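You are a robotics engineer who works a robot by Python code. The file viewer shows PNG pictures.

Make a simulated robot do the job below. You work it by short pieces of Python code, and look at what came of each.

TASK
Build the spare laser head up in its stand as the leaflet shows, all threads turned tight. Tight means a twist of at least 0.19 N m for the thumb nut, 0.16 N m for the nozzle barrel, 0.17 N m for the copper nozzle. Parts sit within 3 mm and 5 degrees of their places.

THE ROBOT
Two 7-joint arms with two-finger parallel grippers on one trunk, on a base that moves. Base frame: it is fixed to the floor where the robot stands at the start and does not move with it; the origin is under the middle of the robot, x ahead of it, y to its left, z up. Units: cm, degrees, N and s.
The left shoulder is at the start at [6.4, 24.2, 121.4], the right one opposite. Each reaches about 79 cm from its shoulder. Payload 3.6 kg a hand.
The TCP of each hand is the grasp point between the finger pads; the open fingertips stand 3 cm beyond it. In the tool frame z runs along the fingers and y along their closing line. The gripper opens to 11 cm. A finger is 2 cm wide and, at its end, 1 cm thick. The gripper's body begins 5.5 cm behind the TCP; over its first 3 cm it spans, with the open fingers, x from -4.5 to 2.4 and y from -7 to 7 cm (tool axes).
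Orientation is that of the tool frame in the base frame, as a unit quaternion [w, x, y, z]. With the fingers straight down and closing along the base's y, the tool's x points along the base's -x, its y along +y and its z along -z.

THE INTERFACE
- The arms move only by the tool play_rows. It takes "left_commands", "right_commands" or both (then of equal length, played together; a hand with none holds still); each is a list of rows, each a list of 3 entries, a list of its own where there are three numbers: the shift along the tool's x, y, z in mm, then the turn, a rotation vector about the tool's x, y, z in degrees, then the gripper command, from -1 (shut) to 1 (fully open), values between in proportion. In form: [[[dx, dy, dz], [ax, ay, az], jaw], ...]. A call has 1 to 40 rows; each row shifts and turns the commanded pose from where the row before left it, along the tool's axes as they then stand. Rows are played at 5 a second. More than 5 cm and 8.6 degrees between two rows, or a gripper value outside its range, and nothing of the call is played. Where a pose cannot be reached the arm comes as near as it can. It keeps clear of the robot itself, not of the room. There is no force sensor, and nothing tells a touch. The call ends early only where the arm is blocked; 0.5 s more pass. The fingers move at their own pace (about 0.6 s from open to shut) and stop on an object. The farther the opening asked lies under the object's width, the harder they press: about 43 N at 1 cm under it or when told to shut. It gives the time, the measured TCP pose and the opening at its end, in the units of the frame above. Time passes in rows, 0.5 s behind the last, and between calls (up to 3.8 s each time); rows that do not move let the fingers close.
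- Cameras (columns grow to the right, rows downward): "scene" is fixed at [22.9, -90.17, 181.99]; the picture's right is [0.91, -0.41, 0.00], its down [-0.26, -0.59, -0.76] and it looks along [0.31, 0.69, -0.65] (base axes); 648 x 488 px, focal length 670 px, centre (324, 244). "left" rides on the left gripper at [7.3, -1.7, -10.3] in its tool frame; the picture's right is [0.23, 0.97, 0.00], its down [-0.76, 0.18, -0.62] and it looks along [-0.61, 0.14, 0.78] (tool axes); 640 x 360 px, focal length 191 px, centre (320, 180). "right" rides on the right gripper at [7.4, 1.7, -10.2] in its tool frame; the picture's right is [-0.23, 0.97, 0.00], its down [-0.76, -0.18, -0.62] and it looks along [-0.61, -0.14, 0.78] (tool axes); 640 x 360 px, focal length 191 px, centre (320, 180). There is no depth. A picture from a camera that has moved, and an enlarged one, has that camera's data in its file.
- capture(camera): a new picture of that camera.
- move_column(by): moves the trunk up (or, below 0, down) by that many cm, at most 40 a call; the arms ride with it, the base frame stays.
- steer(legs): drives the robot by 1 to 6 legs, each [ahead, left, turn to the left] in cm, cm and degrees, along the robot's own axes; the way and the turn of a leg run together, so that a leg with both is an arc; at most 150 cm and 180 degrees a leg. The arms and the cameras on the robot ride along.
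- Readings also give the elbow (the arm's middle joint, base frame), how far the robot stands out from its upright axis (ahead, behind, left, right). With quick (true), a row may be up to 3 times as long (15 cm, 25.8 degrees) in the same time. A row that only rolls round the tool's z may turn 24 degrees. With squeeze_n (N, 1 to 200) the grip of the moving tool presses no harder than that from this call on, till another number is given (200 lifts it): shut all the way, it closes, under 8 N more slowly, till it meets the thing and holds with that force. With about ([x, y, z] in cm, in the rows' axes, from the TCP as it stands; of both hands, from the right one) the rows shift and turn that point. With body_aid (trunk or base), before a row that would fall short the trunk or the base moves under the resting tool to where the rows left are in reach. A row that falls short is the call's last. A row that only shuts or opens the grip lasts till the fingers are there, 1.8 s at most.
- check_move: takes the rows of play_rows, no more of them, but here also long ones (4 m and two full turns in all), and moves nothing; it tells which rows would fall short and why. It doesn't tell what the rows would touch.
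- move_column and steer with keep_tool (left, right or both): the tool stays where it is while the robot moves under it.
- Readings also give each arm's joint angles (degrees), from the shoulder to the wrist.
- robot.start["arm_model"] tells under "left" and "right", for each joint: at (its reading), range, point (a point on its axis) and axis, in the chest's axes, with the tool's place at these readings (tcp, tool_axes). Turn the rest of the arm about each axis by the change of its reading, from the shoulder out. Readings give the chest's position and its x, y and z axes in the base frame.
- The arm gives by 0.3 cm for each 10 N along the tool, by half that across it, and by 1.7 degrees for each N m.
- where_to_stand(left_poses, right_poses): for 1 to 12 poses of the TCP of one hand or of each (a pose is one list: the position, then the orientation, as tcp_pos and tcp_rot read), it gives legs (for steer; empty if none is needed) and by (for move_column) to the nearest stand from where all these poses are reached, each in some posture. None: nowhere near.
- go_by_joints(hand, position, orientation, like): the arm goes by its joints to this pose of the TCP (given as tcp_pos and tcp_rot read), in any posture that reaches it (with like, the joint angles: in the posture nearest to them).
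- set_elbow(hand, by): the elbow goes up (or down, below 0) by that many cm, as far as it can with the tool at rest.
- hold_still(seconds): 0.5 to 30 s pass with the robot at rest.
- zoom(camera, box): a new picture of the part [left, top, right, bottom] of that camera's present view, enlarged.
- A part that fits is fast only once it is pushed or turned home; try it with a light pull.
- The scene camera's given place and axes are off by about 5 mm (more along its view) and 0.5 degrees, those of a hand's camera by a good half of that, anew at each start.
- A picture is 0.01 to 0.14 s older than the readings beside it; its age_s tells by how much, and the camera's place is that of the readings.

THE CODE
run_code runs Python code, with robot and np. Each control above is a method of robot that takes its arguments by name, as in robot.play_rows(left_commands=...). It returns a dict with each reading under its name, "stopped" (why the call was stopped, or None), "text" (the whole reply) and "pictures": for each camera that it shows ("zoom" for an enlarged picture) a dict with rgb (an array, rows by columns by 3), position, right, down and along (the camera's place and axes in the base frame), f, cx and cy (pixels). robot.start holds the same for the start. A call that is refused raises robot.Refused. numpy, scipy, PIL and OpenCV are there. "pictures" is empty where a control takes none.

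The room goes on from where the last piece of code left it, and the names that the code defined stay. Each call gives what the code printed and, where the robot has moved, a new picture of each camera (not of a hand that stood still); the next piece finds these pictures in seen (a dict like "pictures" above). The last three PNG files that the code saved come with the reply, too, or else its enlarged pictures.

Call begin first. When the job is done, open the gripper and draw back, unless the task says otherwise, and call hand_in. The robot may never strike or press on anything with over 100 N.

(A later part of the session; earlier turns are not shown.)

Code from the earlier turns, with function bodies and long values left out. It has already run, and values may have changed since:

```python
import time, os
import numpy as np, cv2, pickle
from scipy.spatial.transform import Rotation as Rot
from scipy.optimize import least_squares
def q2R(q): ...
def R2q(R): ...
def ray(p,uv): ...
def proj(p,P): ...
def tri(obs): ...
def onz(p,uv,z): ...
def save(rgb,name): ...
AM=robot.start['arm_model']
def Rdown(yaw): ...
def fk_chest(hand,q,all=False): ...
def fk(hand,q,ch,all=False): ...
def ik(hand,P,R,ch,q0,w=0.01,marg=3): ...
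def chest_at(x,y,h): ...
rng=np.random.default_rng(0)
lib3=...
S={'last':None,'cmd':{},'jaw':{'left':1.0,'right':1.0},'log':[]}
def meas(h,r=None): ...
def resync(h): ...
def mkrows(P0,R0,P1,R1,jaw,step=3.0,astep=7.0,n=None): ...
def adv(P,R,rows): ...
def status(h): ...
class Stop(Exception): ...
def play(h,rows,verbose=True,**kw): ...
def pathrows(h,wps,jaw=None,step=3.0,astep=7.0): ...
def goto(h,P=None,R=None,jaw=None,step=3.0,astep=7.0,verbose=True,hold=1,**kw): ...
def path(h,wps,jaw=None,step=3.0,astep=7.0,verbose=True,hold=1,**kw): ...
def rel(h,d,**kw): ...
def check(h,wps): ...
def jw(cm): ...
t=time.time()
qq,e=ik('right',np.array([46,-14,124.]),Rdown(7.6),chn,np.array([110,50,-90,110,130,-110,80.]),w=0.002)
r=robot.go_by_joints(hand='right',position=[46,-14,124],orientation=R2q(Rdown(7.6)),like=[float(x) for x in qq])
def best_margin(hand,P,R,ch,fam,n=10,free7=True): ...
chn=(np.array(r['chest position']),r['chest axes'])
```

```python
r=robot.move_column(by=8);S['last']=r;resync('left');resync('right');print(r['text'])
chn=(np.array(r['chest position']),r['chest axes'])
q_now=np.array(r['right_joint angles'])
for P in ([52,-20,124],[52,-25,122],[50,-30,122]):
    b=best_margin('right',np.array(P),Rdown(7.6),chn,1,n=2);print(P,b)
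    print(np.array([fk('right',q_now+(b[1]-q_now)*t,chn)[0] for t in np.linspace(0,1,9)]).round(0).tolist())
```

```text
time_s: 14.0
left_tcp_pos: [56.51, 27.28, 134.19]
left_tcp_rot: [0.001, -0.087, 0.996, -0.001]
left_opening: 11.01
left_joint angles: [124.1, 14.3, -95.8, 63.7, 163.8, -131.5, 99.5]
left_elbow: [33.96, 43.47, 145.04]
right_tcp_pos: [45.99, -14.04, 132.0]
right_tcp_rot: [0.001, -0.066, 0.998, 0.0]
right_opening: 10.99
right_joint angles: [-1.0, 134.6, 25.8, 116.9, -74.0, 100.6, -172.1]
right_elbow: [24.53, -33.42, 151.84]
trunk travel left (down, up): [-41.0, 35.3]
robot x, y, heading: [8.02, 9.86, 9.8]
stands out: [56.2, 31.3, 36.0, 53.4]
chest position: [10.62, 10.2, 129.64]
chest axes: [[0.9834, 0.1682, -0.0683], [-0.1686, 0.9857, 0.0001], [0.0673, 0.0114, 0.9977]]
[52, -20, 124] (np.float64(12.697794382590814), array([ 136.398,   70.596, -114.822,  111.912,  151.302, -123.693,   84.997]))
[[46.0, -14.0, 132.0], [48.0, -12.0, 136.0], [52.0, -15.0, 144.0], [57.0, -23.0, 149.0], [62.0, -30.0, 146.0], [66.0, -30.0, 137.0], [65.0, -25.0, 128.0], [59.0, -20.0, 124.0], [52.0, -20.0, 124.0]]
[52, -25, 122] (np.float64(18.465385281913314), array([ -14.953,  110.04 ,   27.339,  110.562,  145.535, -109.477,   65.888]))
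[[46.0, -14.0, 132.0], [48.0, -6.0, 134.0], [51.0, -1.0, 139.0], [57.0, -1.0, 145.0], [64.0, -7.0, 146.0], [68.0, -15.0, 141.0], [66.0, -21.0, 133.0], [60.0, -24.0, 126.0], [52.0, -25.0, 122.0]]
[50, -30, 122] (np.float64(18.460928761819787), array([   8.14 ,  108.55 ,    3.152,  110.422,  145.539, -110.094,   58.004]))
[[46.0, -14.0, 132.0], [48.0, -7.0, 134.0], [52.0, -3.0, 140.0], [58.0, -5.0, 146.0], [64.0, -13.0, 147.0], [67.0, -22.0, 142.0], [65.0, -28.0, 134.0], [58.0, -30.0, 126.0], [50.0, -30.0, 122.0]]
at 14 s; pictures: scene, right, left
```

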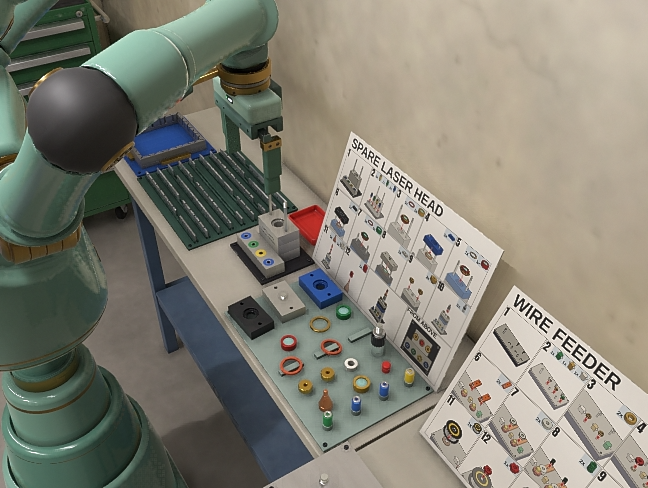

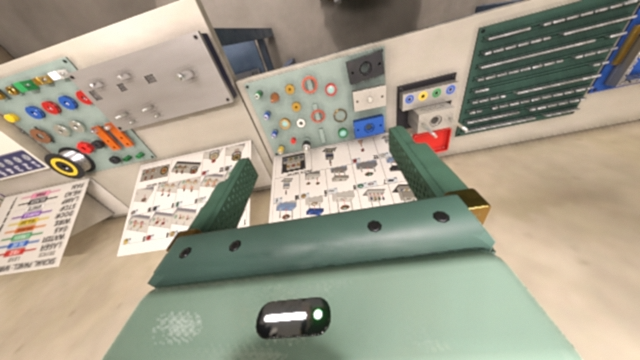

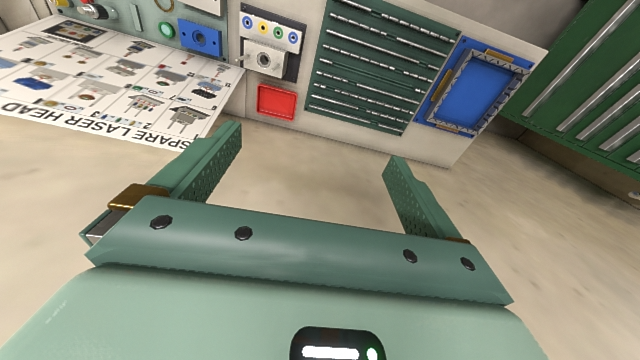

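```python
P=np.array([48,-28,121.])
qq,e=ik('right',P,Rdown(7.6),chn,np.array([115,80,-100,112,145,-120,75.]),w=0.002);print(qq,e)
print(np.array([fk('right',q_now+(qq-q_now)*t,chn)[0] for t in np.linspace(0,1,9)]).round(0).tolist())
assert e<0.1
r=robot.go_by_joints(hand='right',position=P.tolist(),orientation=R2q(Rdown(7.6)),like=[float(x) for x in qq])
S['last']=r;S['cmd']['right']=(P,Rdown(7.6));print(status('right'),r['stopped'],r['right_elbow'])
```

```text
[ 120.23    88.545  -96.273  117.366  152.003 -137.144   84.318] 1.3170676155970176e-06
[[46.0, -14.0, 132.0], [48.0, -11.0, 136.0], [53.0, -13.0, 145.0], [57.0, -22.0, 151.0], [60.0, -32.0, 148.0], [61.0, -37.0, 138.0], [59.0, -35.0, 128.0], [53.0, -30.0, 122.0], [48.0, -28.0, 121.0]]
right t=19.6 pos=[ 48.09 -28.11 121.11] d=[ 0.09 -0.11  0.11] drot=[0.11 0.01 0.2 ] open=10.99 q=[91, 88, -66, 117, 153, -139, 86] None [25.55, -43.34, 130.31]
at 20 s; pictures: scene, right
```

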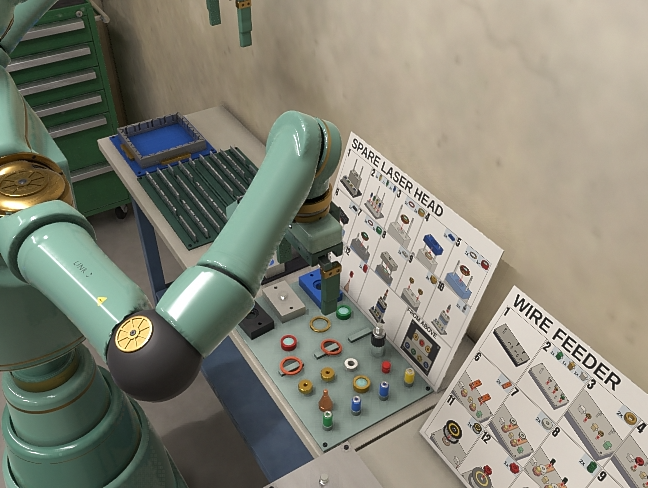

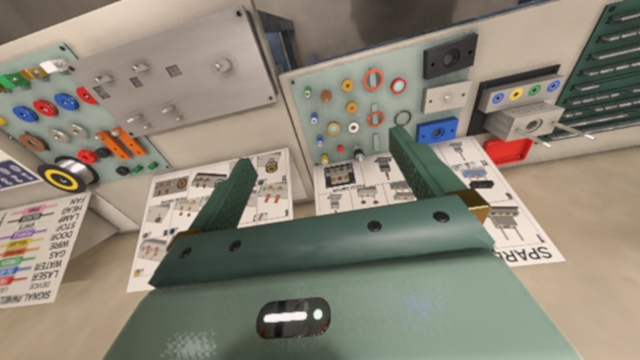

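```python
lib4=r'''
YAW=7.6
def slim(p): return {k:(np.array(v) if k in('position','right','down','along') else v) for k,v in p.items()}
def mosaic(cam,box,k):
    """stitch zoom tiles (k times) over box of the full picture"""
    W,H=(648,488) if cam=='scene' else (640,360)
    tw,th=W/k,H/k
    l,t,r_,b=box;nx=int(np.ceil((r_-l)/tw-1e-6));ny=int(np.ceil((b-t)/th-1e-6))
    l=min(l,W-nx*tw);t=min(t,H-ny*th)
    out=np.zeros((ny*H,nx*W,3),np.uint8);p0=None
    for j in range(ny):
        for i in range(nx):
            p=robot.zoom(camera=cam,box=[l+i*tw,t+j*th,l+(i+1)*tw,t+(j+1)*th])['pictures']['zoom']
            if p0 is None:p0=slim(p)
            else:
                if abs(p['cx']+i*W-p0['cx'])>0.3 or abs(p['cy']+j*H-p0['cy'])>0.3: print('tile mismatch',p['cx']+i*W-p0['cx'],p['cy']+j*H-p0['cy'])
            out[j*H:(j+1)*H,i*W:(i+1)*W]=p['rgb']
    p0['rgb']=out;p0['cam']=cam
    return p0
def ortho(p,c,z,half,s=40,yaw=0):
    """top view: picture up = +x (away from the robot), picture left = +y"""
    hx,hy=(half,half) if np.isscalar(half) else half
    a=np.radians(yaw);ex=np.array([np.cos(a),np.sin(a),0]);ey=np.array([-np.sin(a),np.cos(a),0])
    nr,nc=int(2*hx*s),int(2*hy*s)
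    X=hx-(np.arange(nr)+.5)/s;Y=hy-(np.arange(nc)+.5)/s
    P=np.array([c[0],c[1],z])+X[:,None,None]*ex+Y[None,:,None]*ey
    uv=(proj(p,P)-0.5).astype(np.float32)
    return cv2.remap(p['rgb'],uv[...,0],uv[...,1],cv2.INTER_CUBIC)
'''
open('lib4.py','w').write(lib4);exec(lib4)
r=path('right',[([56,-20,110],Rdown(7.6)),([61,-19,102],None)])
m=mosaic('right',[160,0,480,180],4)
print({k:v for k,v in m.items() if k!='rgb'})
save(m['rgb'],'a.png');save(ortho(m,[58,-19],87.3,(11,15),40,YAW),'b.png')
```

```text
right t=21.9 pos=[ 61.08 -18.95 101.94] d=[ 0.08  0.05 -0.06] drot=[-0.02  0.23  0.2 ] open=10.99 q=[69, 60, -71, 92, 112, -107, 67]
{'position': array([ 53.41, -18.32, 112.15]), 'right': array([0.095, 0.995, 0.001]), 'down': array([ 0.781, -0.075,  0.621]), 'along': array([ 0.618, -0.059, -0.784]), 'f': 762.8, 'cx': 640.0, 'cy': 720.0, 'age_s': 0.025, 'cam': 'right'}
at 22 s; pictures: scene, right, a.png, b.png
```

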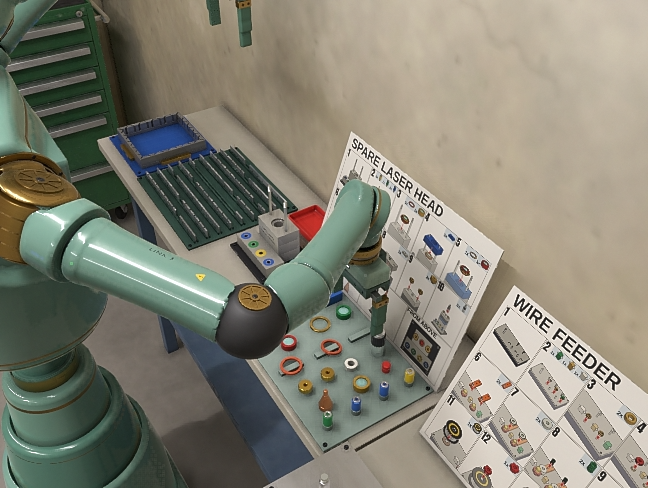

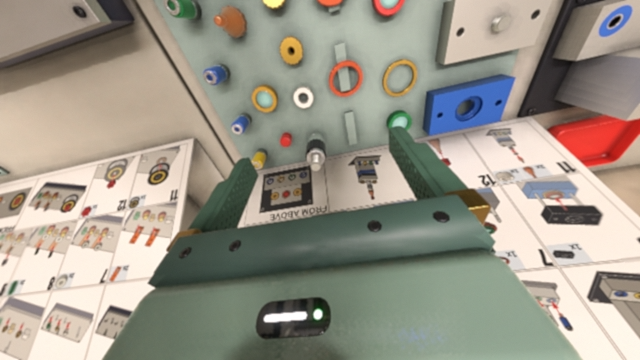

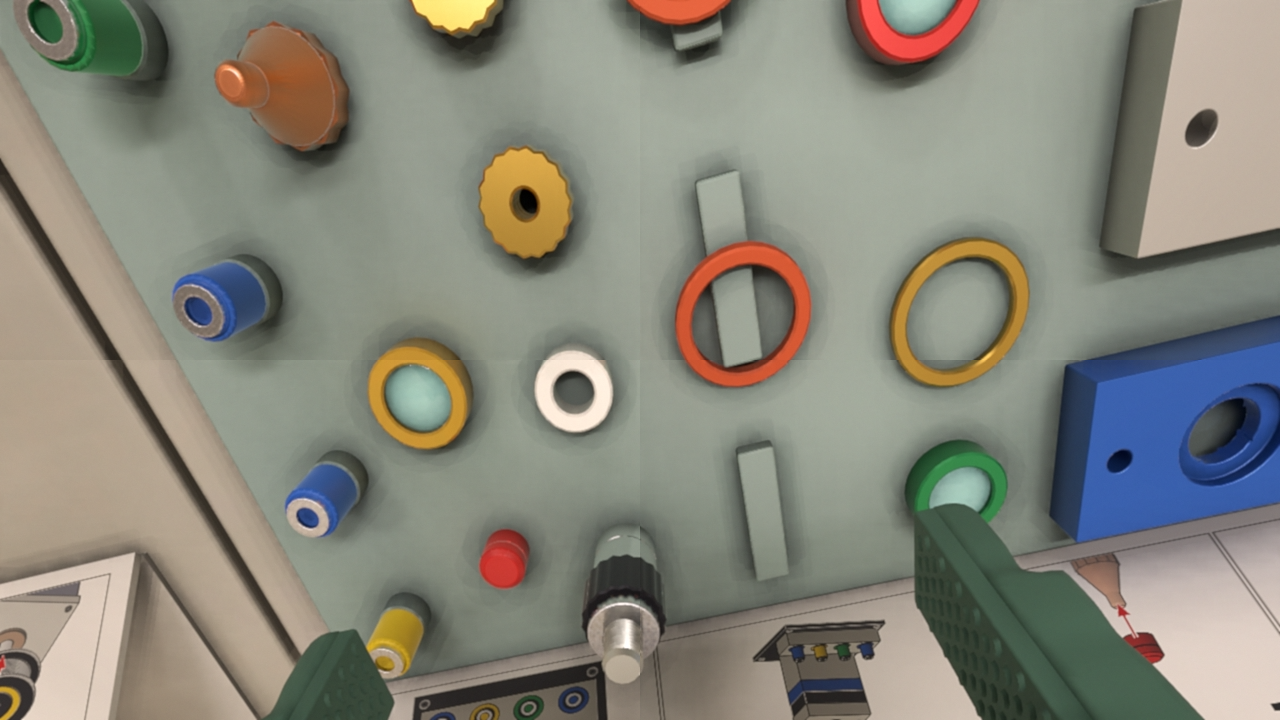

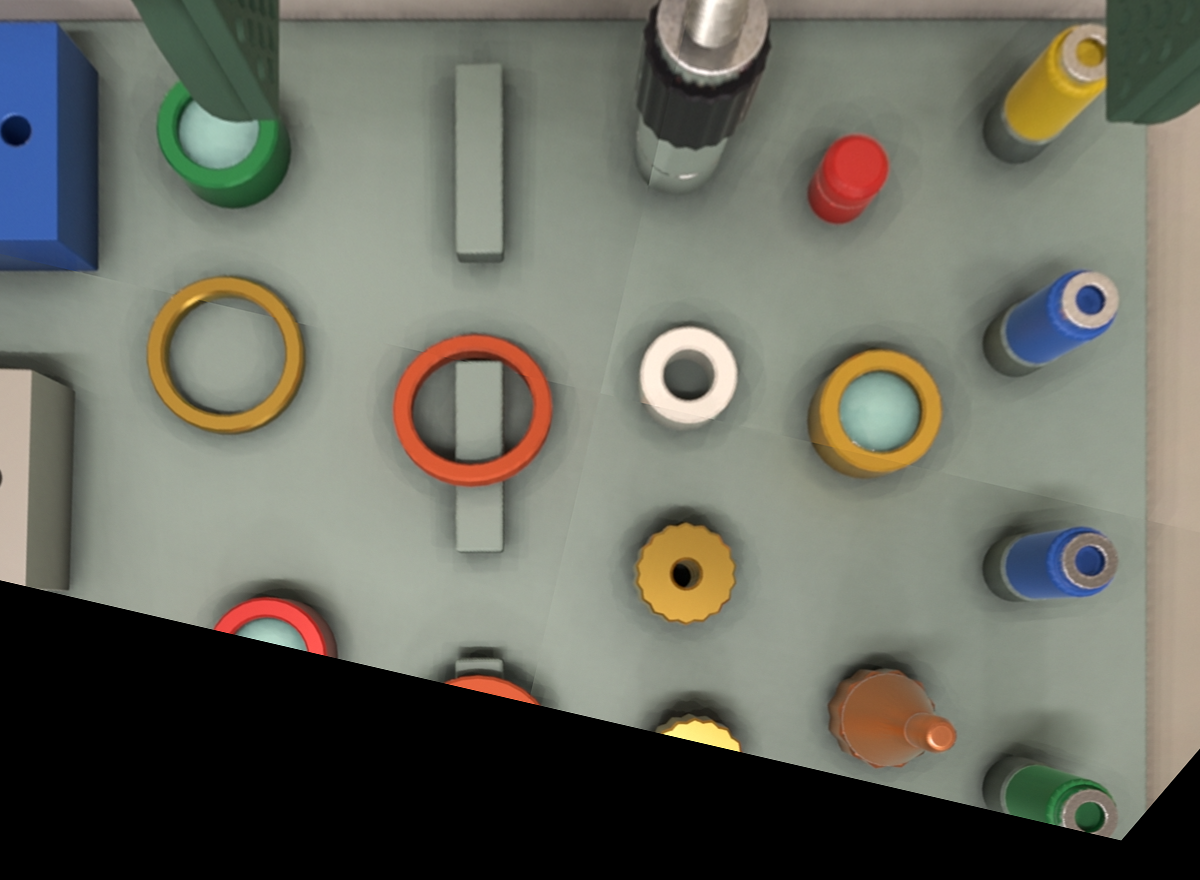

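```python
VIEWS=[]
def addview(cam,k=3,box=[107,0,533,240]):
    m=mosaic(cam,box,k);r=S['last']
    m['tcp']=meas(cam);m['cmd']=S['cmd'][cam];m['q']=r[cam+'_joint angles'];m['open']=r[cam+'_opening']
    VIEWS.append(m);return m
m['tcp']=meas('right');m['cmd']=S['cmd']['right'];m['q']=S['last']['right_joint angles'];m['open']=10.99;VIEWS.append(m)
def Rt(yaw,pitch=0,roll=0):
    # pitch>0: fingertips swing away from the camera side (forward); roll about the forward axis
    return Rot.from_euler('z',yaw,degrees=True).as_matrix()@Rot.from_euler('y',-pitch,degrees=True).as_matrix()@Rot.from_euler('x',roll,degrees=True).as_matrix()@np.diag([-1.,1,-1])
t=time.time()
for P,R in [([53,-23,101],Rt(7.6)),([54,-7,103],Rt(7.6)),([56,-14,103],Rt(55)),([55,-12,103],Rt(100)),([54,-12,103],Rt(145)),([52,-14,103],Rt(188))]:
    goto('right',P,R,hold=3);addview('right')
print(time.time()-t)
save(np.vstack([np.hstack([cv2.resize(v['rgb'],(640,360),interpolation=cv2.INTER_AREA) for v in VIEWS[i:i+2]]) for i in (1,3,5)]),'a.png')
```

```text
right t=23.4 pos=[ 53.06 -23.29 100.92] d=[ 0.06 -0.29 -0.08] drot=[0.   0.   0.08] open=10.99 q=[62, 76, -70, 111, 109, -98, 66]
right t=25.4 pos=[ 54.21  -7.02 103.21] d=[ 0.21 -0.02  0.21] drot=[0.   0.   0.08] open=10.99 q=[72, 52, -76, 111, 112, -112, 95]
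right t=27.4 pos=[ 56.   -14.03 103.1 ] d=[ 0.   -0.03  0.1 ] drot=[ 0.26  0.   -0.23] open=10.99 q=[65, 60, -67, 107, 112, -112, 36]
right t=29.5 pos=[ 55.02 -11.98 103.18] d=[0.02 0.02 0.18] drot=[ 0.09 -0.07 -0.18] open=10.99 q=[63, 57, -64, 110, 113, -115, -4]
right t=31.6 pos=[ 54.06 -12.03 102.94] d=[ 0.06 -0.03 -0.06] drot=[ 0.14  0.07 -0.02] open=10.99 q=[59, 57, -60, 112, 113, -118, -46]
right t=33.7 pos=[ 52.06 -14.07 103.06] d=[ 0.06 -0.07  0.06] drot=[-0.02  0.23  0.02] open=10.99 q=[51, 61, -53, 117, 114, -120, -89]
30.074158191680908
at 34 s; pictures: scene, right, a.png
```

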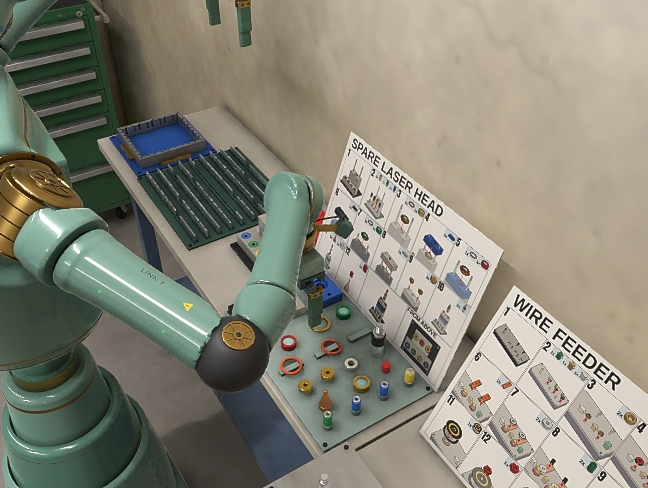

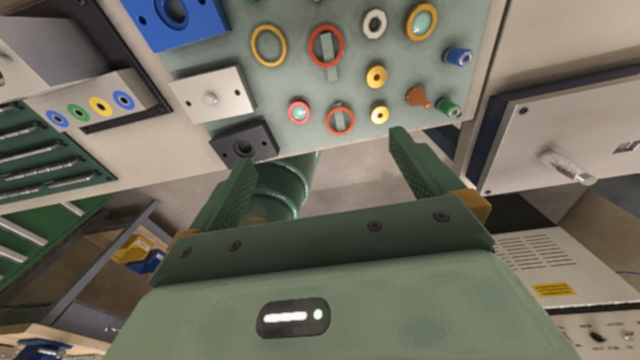

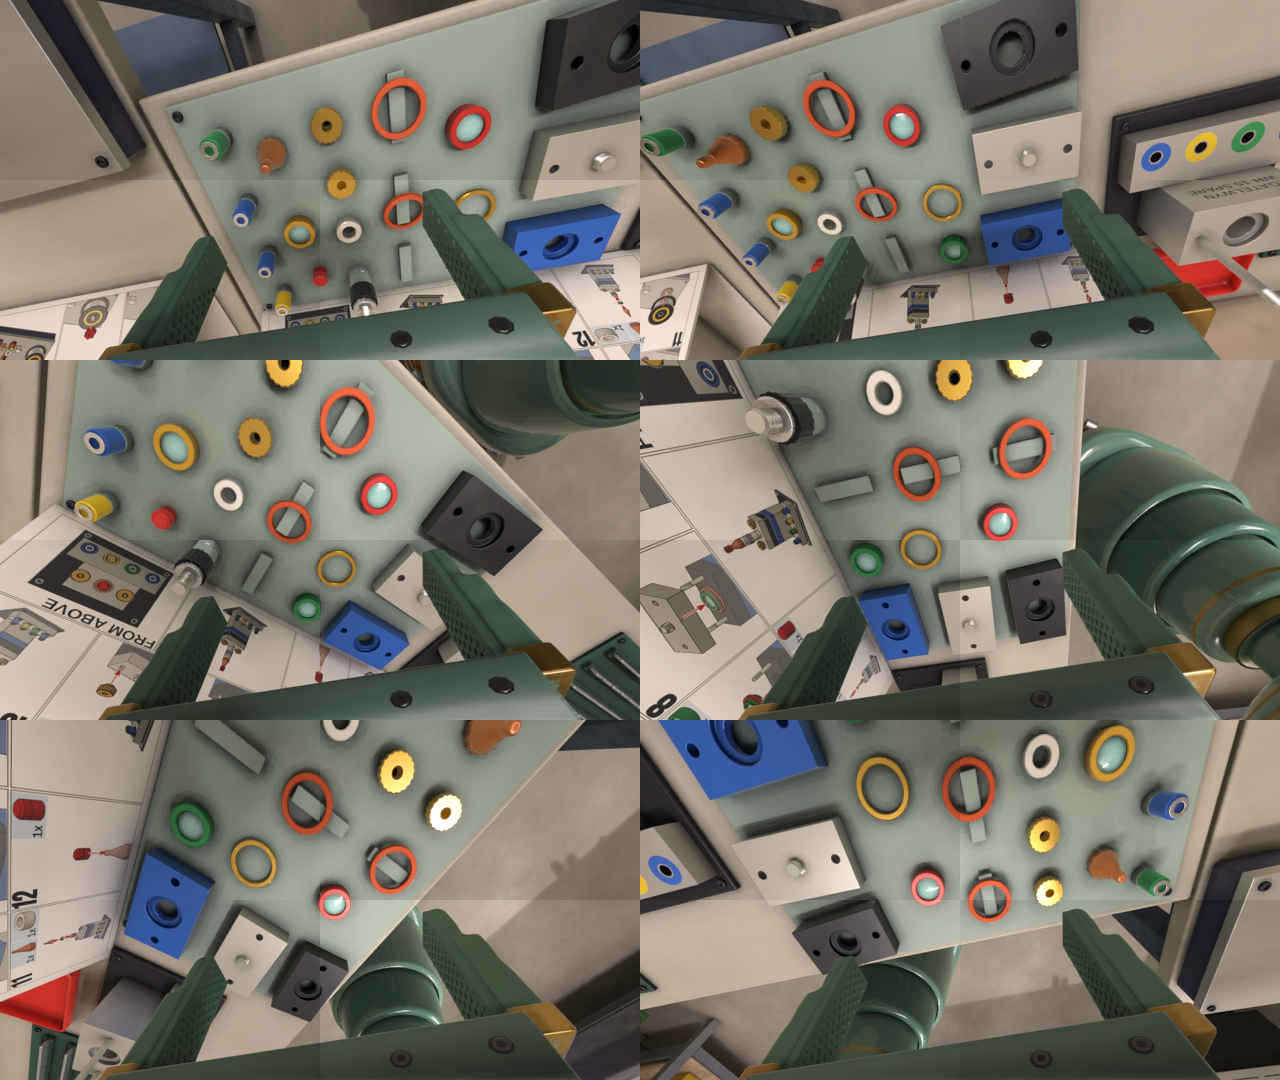

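```python
n0=len(VIEWS)
for P,R in [([55,-15,104],Rt(95)),([55,-15,104],Rt(7.6,20)),([54,-17,104],Rt(7.6,0,20)),([54,-12,104],Rt(7.6,0,-20)),([55,-14,104],Rt(-45)),([54,-15,105],Rt(7.6,-18))]:
    goto('right',P,R,hold=3)
    if P[2]!=104 or abs(R[0,1])<0.9 : addview('right')
goto('right',[54,-5,108],Rt(7.6))
for P,R in [([55,3,108],Rt(7.6))]:
    goto('right',P,R,hold=3);addview('right')
def sheet(vs,name='a.png'):
    ims=[cv2.resize(v['rgb'],(640,360),interpolation=cv2.INTER_AREA) for v in vs]
    if len(ims)%2: ims.append(ims[0]*0)
    save(np.vstack([np.hstack(ims[i:i+2]) for i in range(0,len(ims),2)]),name)
sheet(VIEWS[n0:])
```

```text
right t=37.2 pos=[ 54.99 -15.06 104.01] d=[-0.01 -0.06  0.01] drot=[ 0.08  0.08 -0.06] open=10.99 q=[63, 62, -63, 110, 114, -115, -3]
right t=40.5 pos=[ 54.99 -15.05 104.07] d=[-0.01 -0.05  0.07] drot=[ 0.17  0.05 -0.  ] open=10.99 q=[56, 71, -62, 124, 87, -93, 83]
right t=42.2 pos=[ 54.1  -17.08 103.95] d=[ 0.1  -0.08 -0.05] drot=[ 0.2   0.07 -0.02] open=10.99 q=[56, 73, -60, 107, 123, -92, 58]
right t=44.2 pos=[ 54.14 -12.02 104.11] d=[ 0.14 -0.02  0.11] drot=[-0.07 -0.05  0.09] open=10.99 q=[78, 51, -84, 112, 118, -134, 112]
right t=46.7 pos=[ 55.18 -14.05 104.04] d=[ 0.18 -0.05  0.04] drot=[-0.15 -0.06  0.08] open=10.99 q=[73, 62, -76, 110, 114, -109, 137]
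right t=49.0 pos=[ 53.94 -15.02 104.93] d=[-0.06 -0.02 -0.07] drot=[ 0.37  0.01 -0.12] open=10.99 q=[75, 57, -76, 98, 138, -129, 90]
right t=50.5 pos=[ 54.07  -5.03 107.89] d=[ 0.07 -0.03 -0.11] drot=[-0.12  0.11  0.08] open=10.99 q=[76, 48, -73, 112, 122, -121, 105]
right t=52.0 pos=[ 54.93   3.18 107.98] d=[-0.07  0.18 -0.02] drot=[-0.13  0.22  0.08] open=10.99 q=[79, 34, -75, 103, 122, -123, 111]
at 52 s; pictures: scene, right, a.png
```

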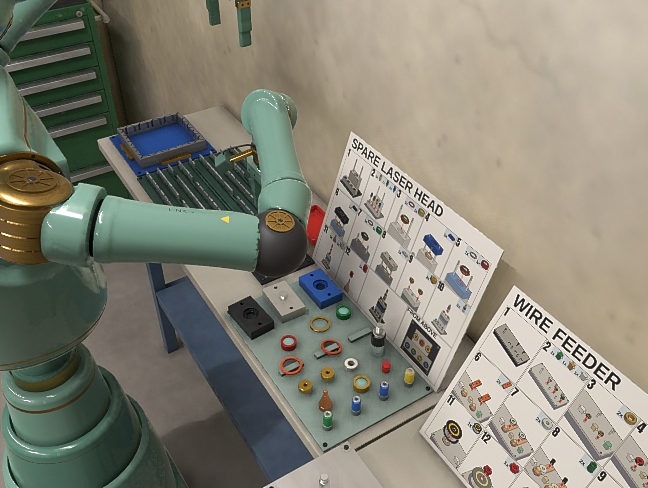

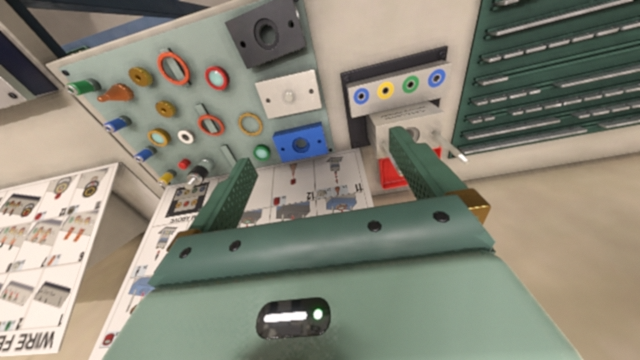

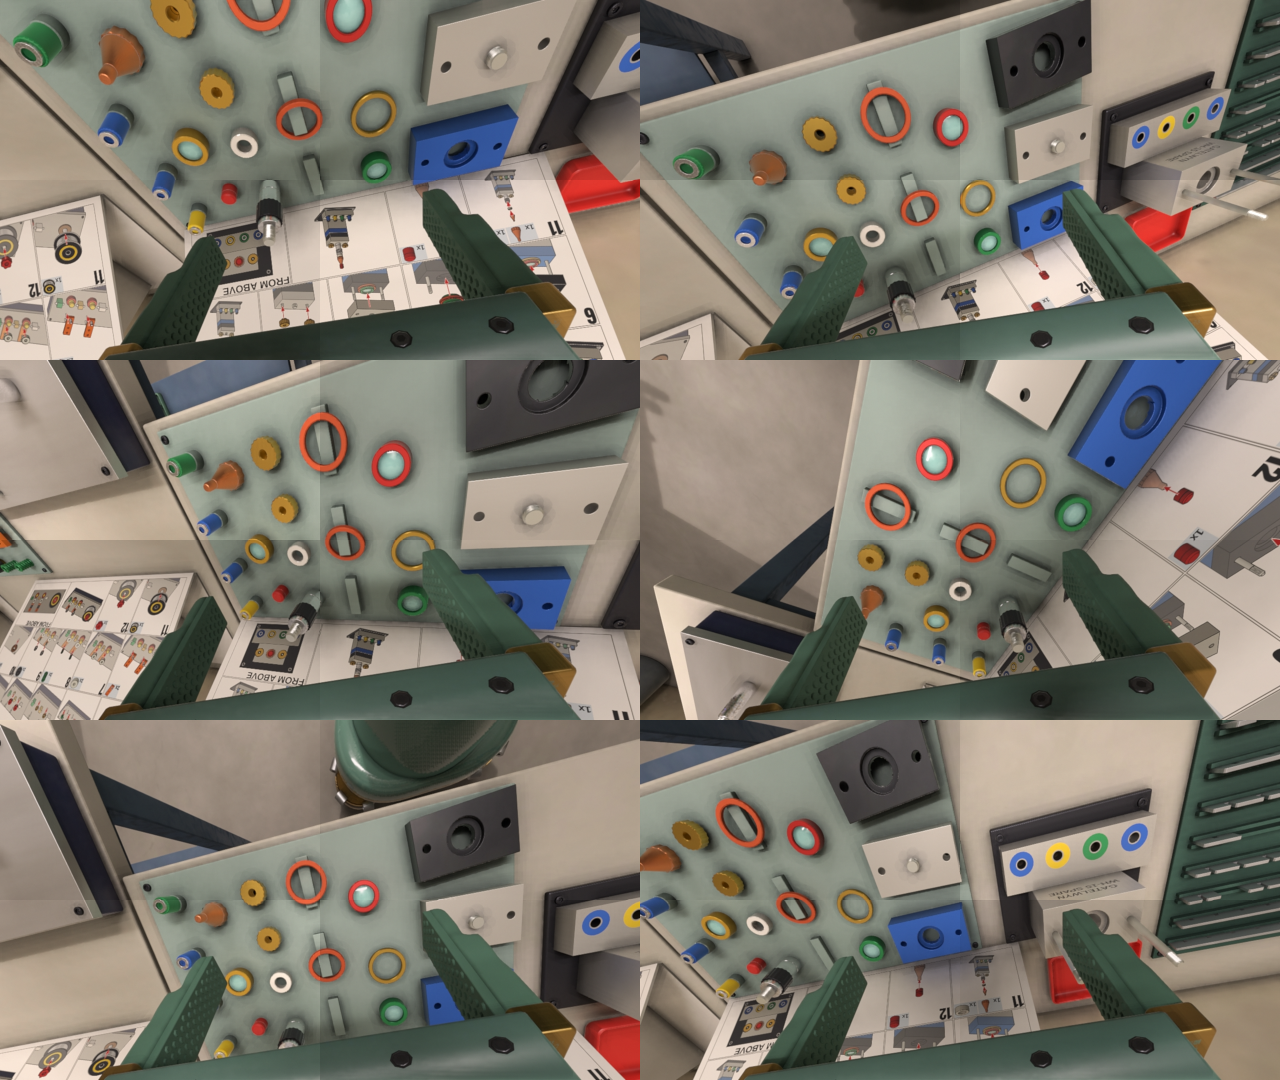

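```python
S['cmd']['left']=(meas('left')[0],Rdown(9.9))
goto('left',[52,44,124],Rt(7.6))
n0=len(VIEWS)
for P,R in [([57,9,107],Rt(7.6)),([59.5,15.5,106.5],Rt(7.6)),([56,19,107],Rt(-40)),([55,12,107],Rt(60)),([52,14.5,107],Rt(7.6)),([52,14.5,99],Rt(7.6))]:
    goto('right',P,R,hold=3);addview('right')
sheet(VIEWS[n0:])
```

```text
left t=53.9 pos=[ 52.16  43.77 124.08] d=[ 0.16 -0.23  0.08] drot=[-0.43 -0.37 -0.15] open=11.01 q=[112, 45, -92, 90, 147, -125, 87]
right t=55.4 pos=[ 56.89   9.3  107.11] d=[-0.11  0.3   0.11] drot=[-0.13  0.22  0.08] open=10.99 q=[80, 23, -76, 90, 118, -121, 109]
right t=56.8 pos=[ 59.46  15.71 106.55] d=[-0.04  0.21  0.05] drot=[-0.13  0.22  0.08] open=10.99 q=[80, 9, -75, 72, 114, -121, 104]
right t=59.0 pos=[ 56.02  19.1  107.1 ] d=[0.02 0.1  0.1 ] drot=[ 0.04  0.11 -0.13] open=10.99 q=[86, 6, -85, 75, 118, -113, 155]
right t=62.7 pos=[ 55.05  12.08 107.02] d=[0.05 0.08 0.02] drot=[ 0.26  0.02 -0.1 ] open=10.99 q=[73, 17, -69, 91, 118, -131, 65]
right t=65.0 pos=[ 51.99  14.44 106.94] d=[-0.01 -0.06 -0.06] drot=[-0.01  0.11  0.2 ] open=10.99 q=[81, 16, -80, 94, 119, -120, 119]
right t=66.3 pos=[51.84 14.6  99.09] d=[-0.16  0.1   0.09] drot=[-0.01  0.11  0.31] open=10.99 q=[70, 15, -79, 90, 105, -115, 112]
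at 66 s; pictures: scene, right, left, a.png
```

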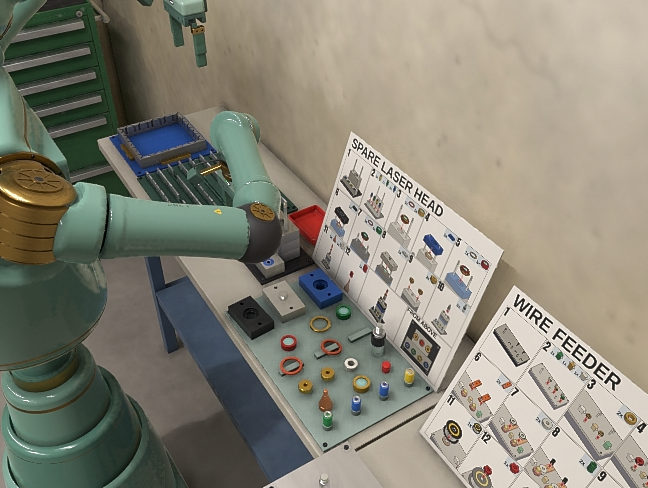

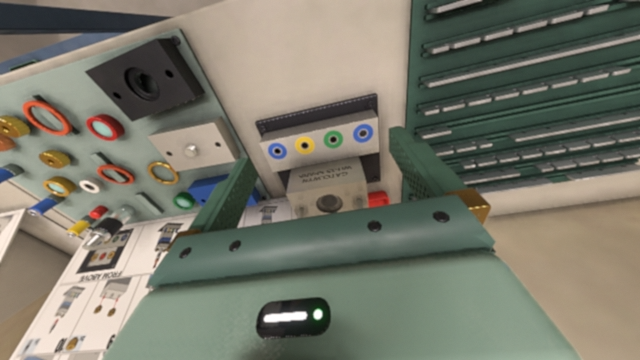

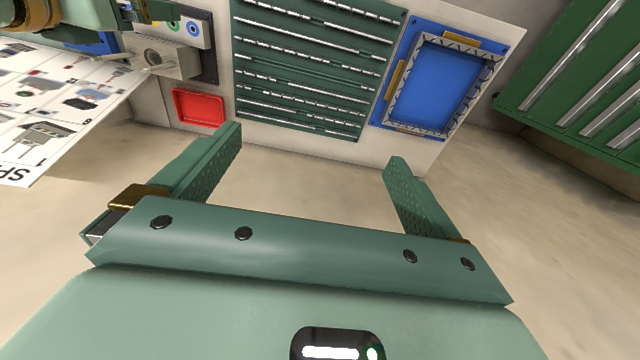

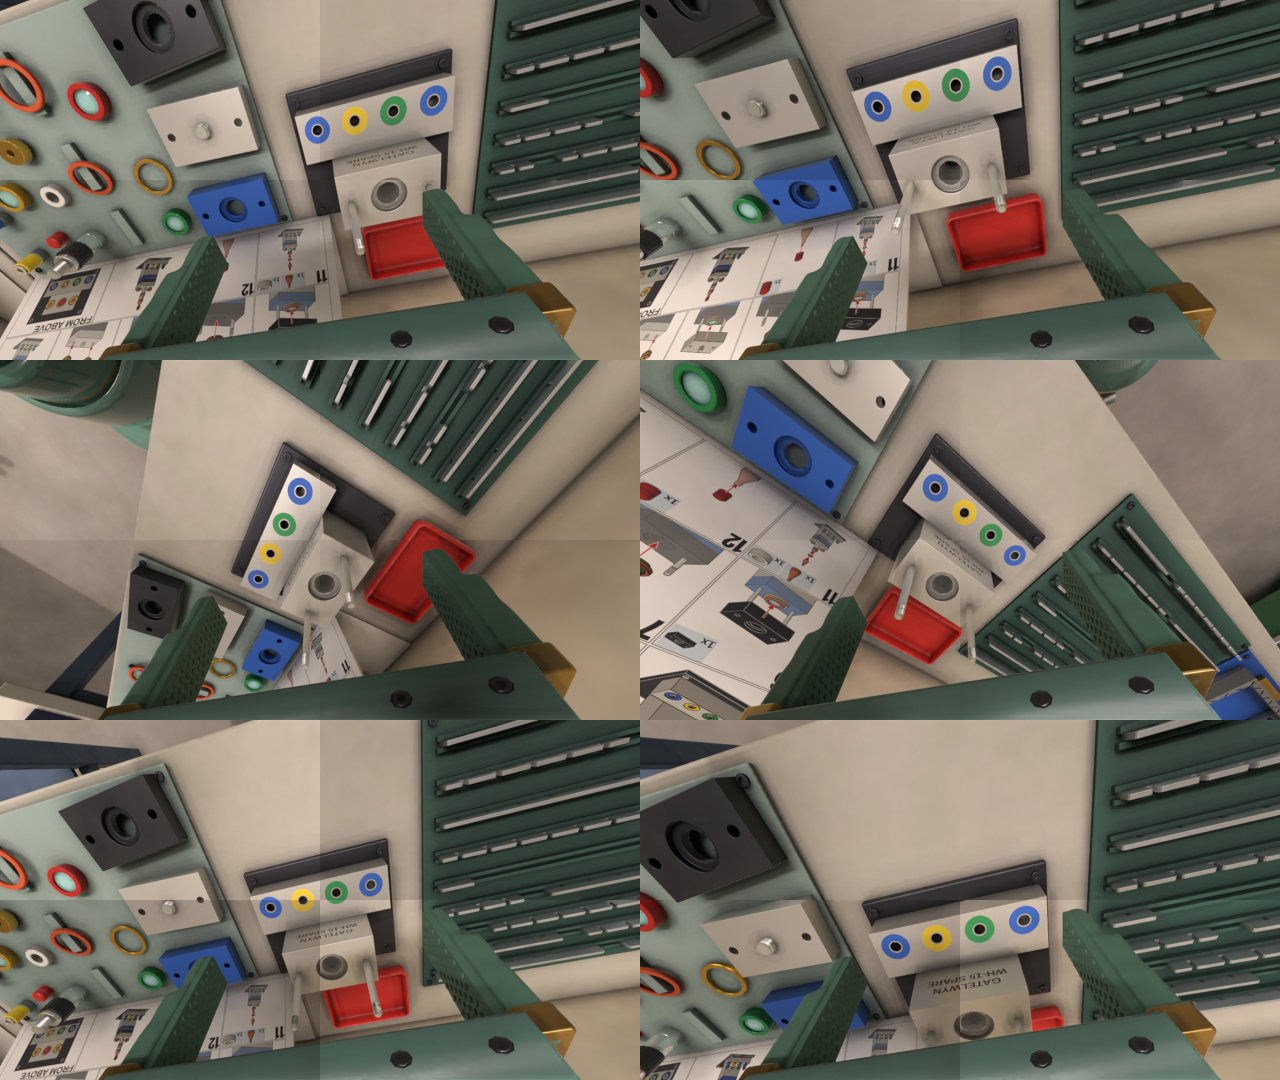

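```python
pickle.dump(VIEWS,open('views.pkl','wb'))
def grid(im,c,half,s,step=1.0):
    im=im.copy();hx,hy=(half,half) if np.isscalar(half) else half
    for k in np.arange(np.ceil((c[0]-hx)/step),np.floor((c[0]+hx)/step)+1):
        y=int((c[0]+hx-k*step)*s);cv2.line(im,(0,y),(8,y),(255,255,0),1);cv2.putText(im,'%g'%(k*step),(10,y+4),0,0.35,(255,255,0),1)
    for k in np.arange(np.ceil((c[1]-hy)/step),np.floor((c[1]+hy)/step)+1):
        x=int((c[1]+hy-k*step)*s);cv2.line(im,(x,0),(x,8),(255,255,0),1);cv2.putText(im,'%g'%(k*step),(x-8,20),0,0.35,(255,255,0),1)
    return im
print(len(VIEWS))
save(grid(ortho(VIEWS[14],[56,14],88.4,(8,10),50),[56,14],(8,10),50),'a.png')
save(grid(ortho(VIEWS[2],[55,-6],88.3,(13,13),40),[55,-6],(13,13),40),'b.png')
save(grid(ortho(VIEWS[1],[56,-22],88.0,(13,13),40),[56,-22],(13,13),40),'c.png')
```

```text
19
at 66 s; pictures: a.png, b.png, c.png
```

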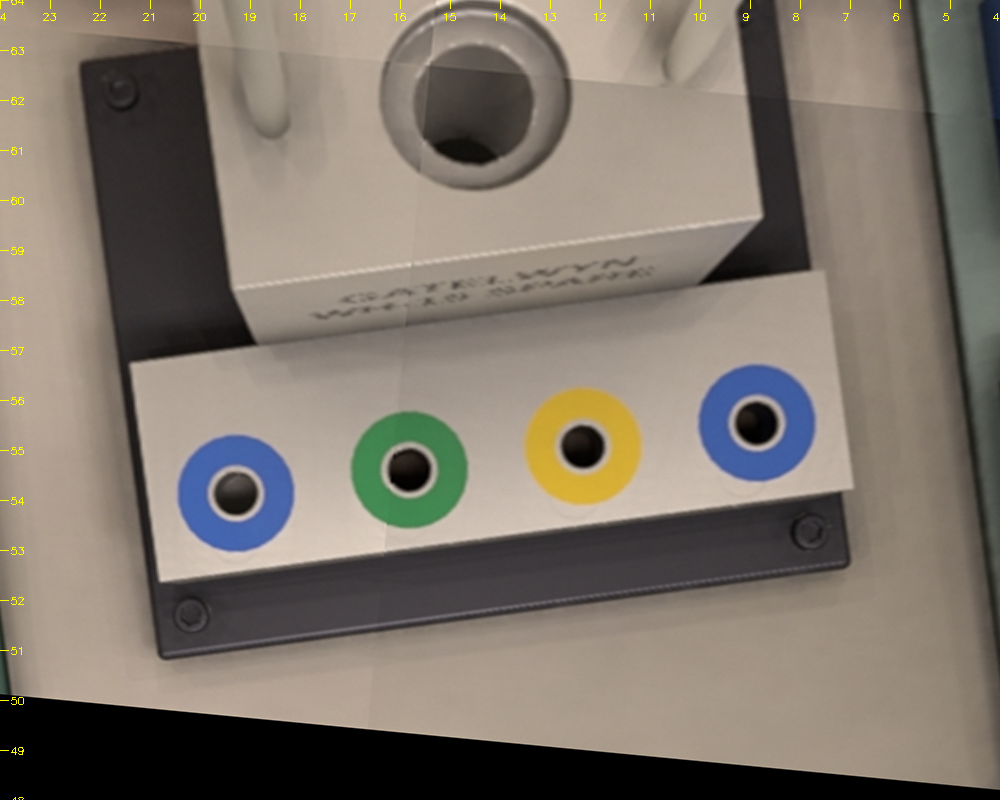

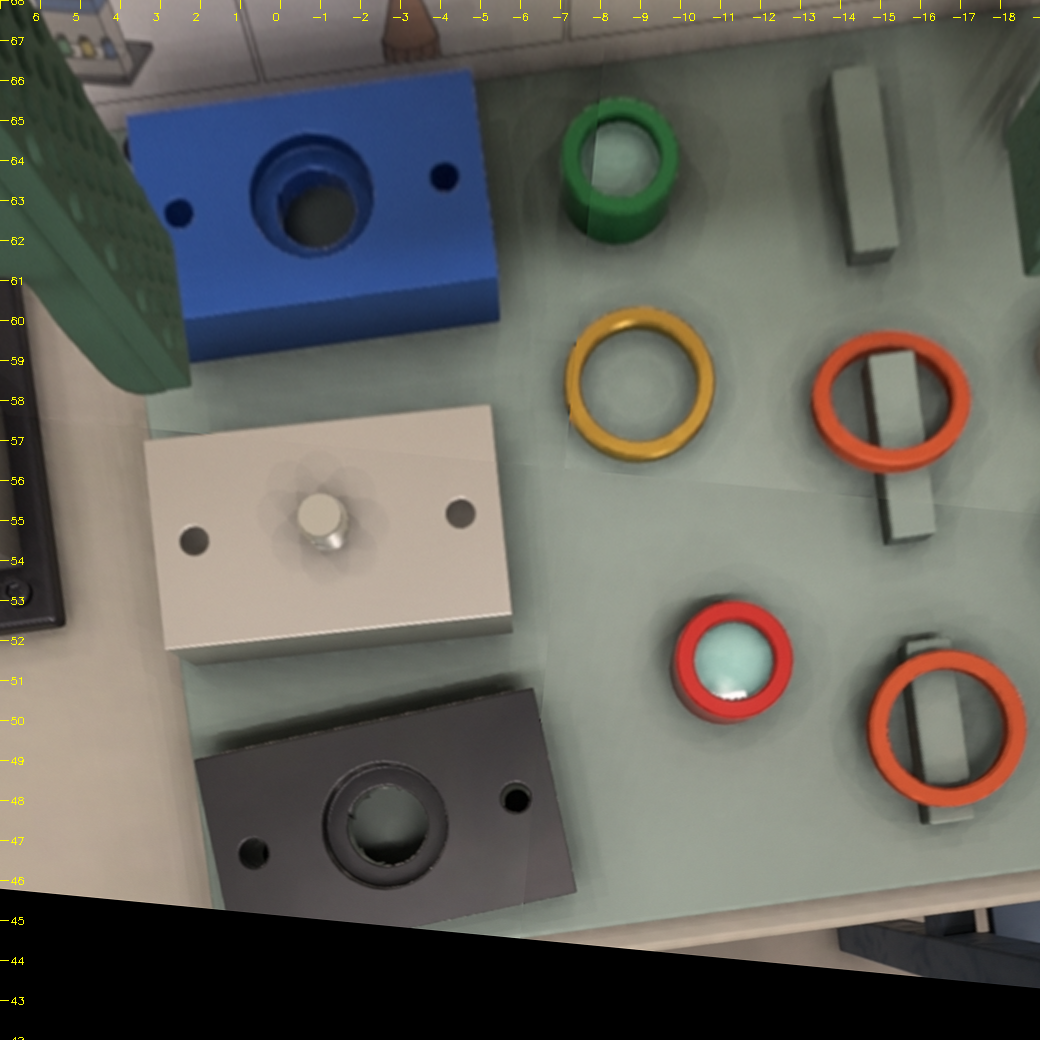

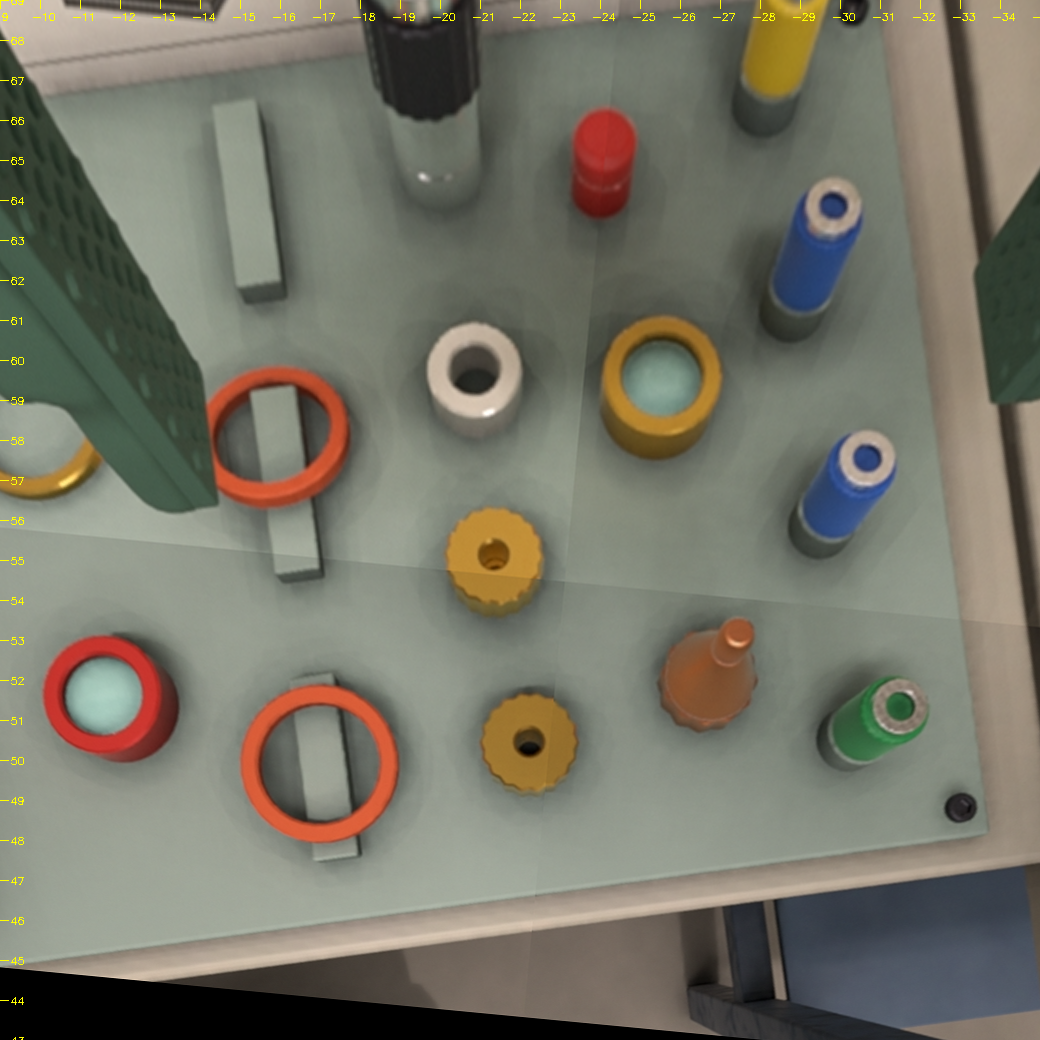

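```python
lib5=r'''
from scipy.ndimage import map_coordinates, gaussian_filter
def findcircle(p,X,r,search=0.5,s=60,rs=(0.93,1.0,1.07),band=0.08,arc=None,dbg=False,sig=1.2):
    half=r+search+0.35
    if (np.array(X)-p['position'])@p['along']<2: return None
    uv=proj(p,np.array(X)+np.array([[r,0,0],[-r,0,0],[0,r,0],[0,-r,0]]));H,W=p['rgb'].shape[:2]
    if uv.min()<3 or uv[:,0].max()>W-3 or uv[:,1].max()>H-3: return None
    im=ortho(p,X,X[2],half,s);n=im.shape[0]
    lab=cv2.cvtColor(im.astype(np.float32)/255,cv2.COLOR_RGB2LAB)
    lab=gaussian_filter(lab,(sig,sig,0));gy,gx=np.gradient(lab,axis=(0,1))
    th=np.linspace(0,2*np.pi,72,endpoint=False) if arc is None else np.radians(np.linspace(arc[0],arc[1],72))
    cs,sn=-np.sin(th),-np.cos(th)   # angle 0 = +x (up), 90 = +y (left)
    c0=half*s-0.5
    best=(-1,)
    k=int(search*s);offs=np.arange(-k,k+1,2)
    for q in rs:
        acc=np.zeros((len(offs),len(offs)))
        for a,b in zip(cs[::2],sn[::2]):
            ix=np.clip(np.round(c0+a*r*q*s+offs).astype(int),0,n-1);iy=np.clip(np.round(c0+b*r*q*s+offs).astype(int),0,n-1)
            g=gx[np.ix_(iy,ix)]*a+gy[np.ix_(iy,ix)]*b
            acc+=np.sqrt(np.linalg.norm(g,axis=2))
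        j,i=np.unravel_index(acc.argmax(),acc.shape)
        if acc.max()>best[0]: best=(acc.max(),c0+offs[i],c0+offs[j],r*q*s)
    _,cx,cy,rr=best
    for it in range(2):
        ts=np.arange(-band*s,band*s+.01,0.25)
        px=cx+(rr+ts[None])*cs[:,None];py=cy+(rr+ts[None])*sn[:,None]
        g=np.stack([map_coordinates(gx[...,c],[py,px],order=1)*cs[:,None]+map_coordinates(gy[...,c],[py,px],order=1)*sn[:,None] for c in range(3)],-1)
        g=np.linalg.norm(g,axis=2);mx=g.max(1,keepdims=True)
        w=np.clip(g-0.7*mx,0,None);t=(w*ts).sum(1)/(w.sum(1)+1e-9)
        ex=cx+(rr+t)*cs;ey=cy+(rr+t)*sn
        so=least_squares(lambda v:np.hypot(ex-v[0],ey-v[1])-v[2],[cx,cy,rr],loss='cauchy',f_scale=0.6)
        cx,cy,rr=so.x
    res=np.abs(so.fun)/s
    C=np.array([X[0]+half-(cy+.5)/s,X[1]+half-(cx+.5)/s,X[2]])
    out=dict(C=C,r=rr/s,uv=proj(p,C),inl=float((res<0.025).mean()),g=float(np.median(mx)),res=float(np.median(res)))
    if dbg:
        im=im.copy()
        for a,b,e in zip(ex,ey,res): im[int(np.clip(round(b),0,n-1)),int(np.clip(round(a),0,n-1))]=(255,255,255) if e<0.025 else (255,0,255)
        cv2.drawMarker(im,(int(round(cx)),int(round(cy))),(255,255,0),0,7);out['im']=im
    return out
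def campose(p): return np.array(p['position'],float),np.array([p['right'],p['down'],p['along']],float).T
def orth(R):
    u,_,v=np.linalg.svd(R);return u@v
def withpose(p,t,R):
    q=dict(p);q['position']=t;q['right'],q['down'],q['along']=R.T;return q
'''
open('lib5.py','w').write(lib5);exec(lib5)
LM={'sB1':([54.1,19.3,88.5],1.15),'sG':([54.6,15.8,88.5],1.15),'sY':([55.05,12.35,88.5],1.15),'sB2':([55.55,8.9,88.5],1.15),
'blL':([62.7,2.5,88.2],.36),'blR':([63.6,-4.1,88.2],.36),'grL':([54.5,2.15,88.2],.37),'grR':([55.2,-4.5,88.2],.37),'bkL':([46.7,0.65,88.2],.37),'bkR':([48.0,-5.9,88.2],.37),
'blC':([63.1,-0.8,88.2],1.54),'bkC':([47.35,-2.6,88.2],1.56),
'rlens':([51.5,-11.5,87.8],1.45),'glens':([64,-8.6,87.8],1.45),'ylens':([59.5,-25.5,87.8],1.48),'cer':([59.7,-20.8,87.7],0.57),
'nut1':([50.4,-22.2,87.9],.38),'nut2':([55.1,-21.3,87.9],.38),'or1':([49.9,-16.8,87.3],1.95),'brass':([58.7,-9.1,86.5],1.93),
'fg':([50.7,-30.5,90.3],.62),'fb1':([56.1,-29.8,90.3],.62),'fb2':([61.7,-29,90.3],.62),'fy':([67.2,-28.3,90.3],.62),'stand':([60.4,14.8,93.1],1.55)}
LM={k:[np.array(v[0],float),v[1]] for k,v in LM.items()}
def detect(p,LM,search=0.6,names=None,**kw):
    o={}
    for k,(X,r) in LM.items():
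        if names and k not in names: continue
        d=findcircle(p,X,r,search,dbg=True,**kw)
        if d is not None:o[k]=d
    return o
t=time.time()
DET=[detect(v,LM) for v in VIEWS];print(time.time()-t)
def detsheet(DET,names,sz=64):
    rows=[]
    for d in DET:
        row=[]
        for k in names:
            im=np.zeros((sz,sz,3),np.uint8)
            if k in d:
                im=cv2.resize(d[k]['im'],(sz,sz),interpolation=cv2.INTER_AREA);cv2.putText(im,'%d'%(d[k]['inl']*100),(0,10),0,0.35,(0,255,255),1)
            row.append(im)
        rows.append(np.hstack(row))
    return np.vstack(rows)
save(detsheet(DET,list(LM)),'a.png')
```

```text
27.639008045196533
at 66 s; pictures: a.png
```

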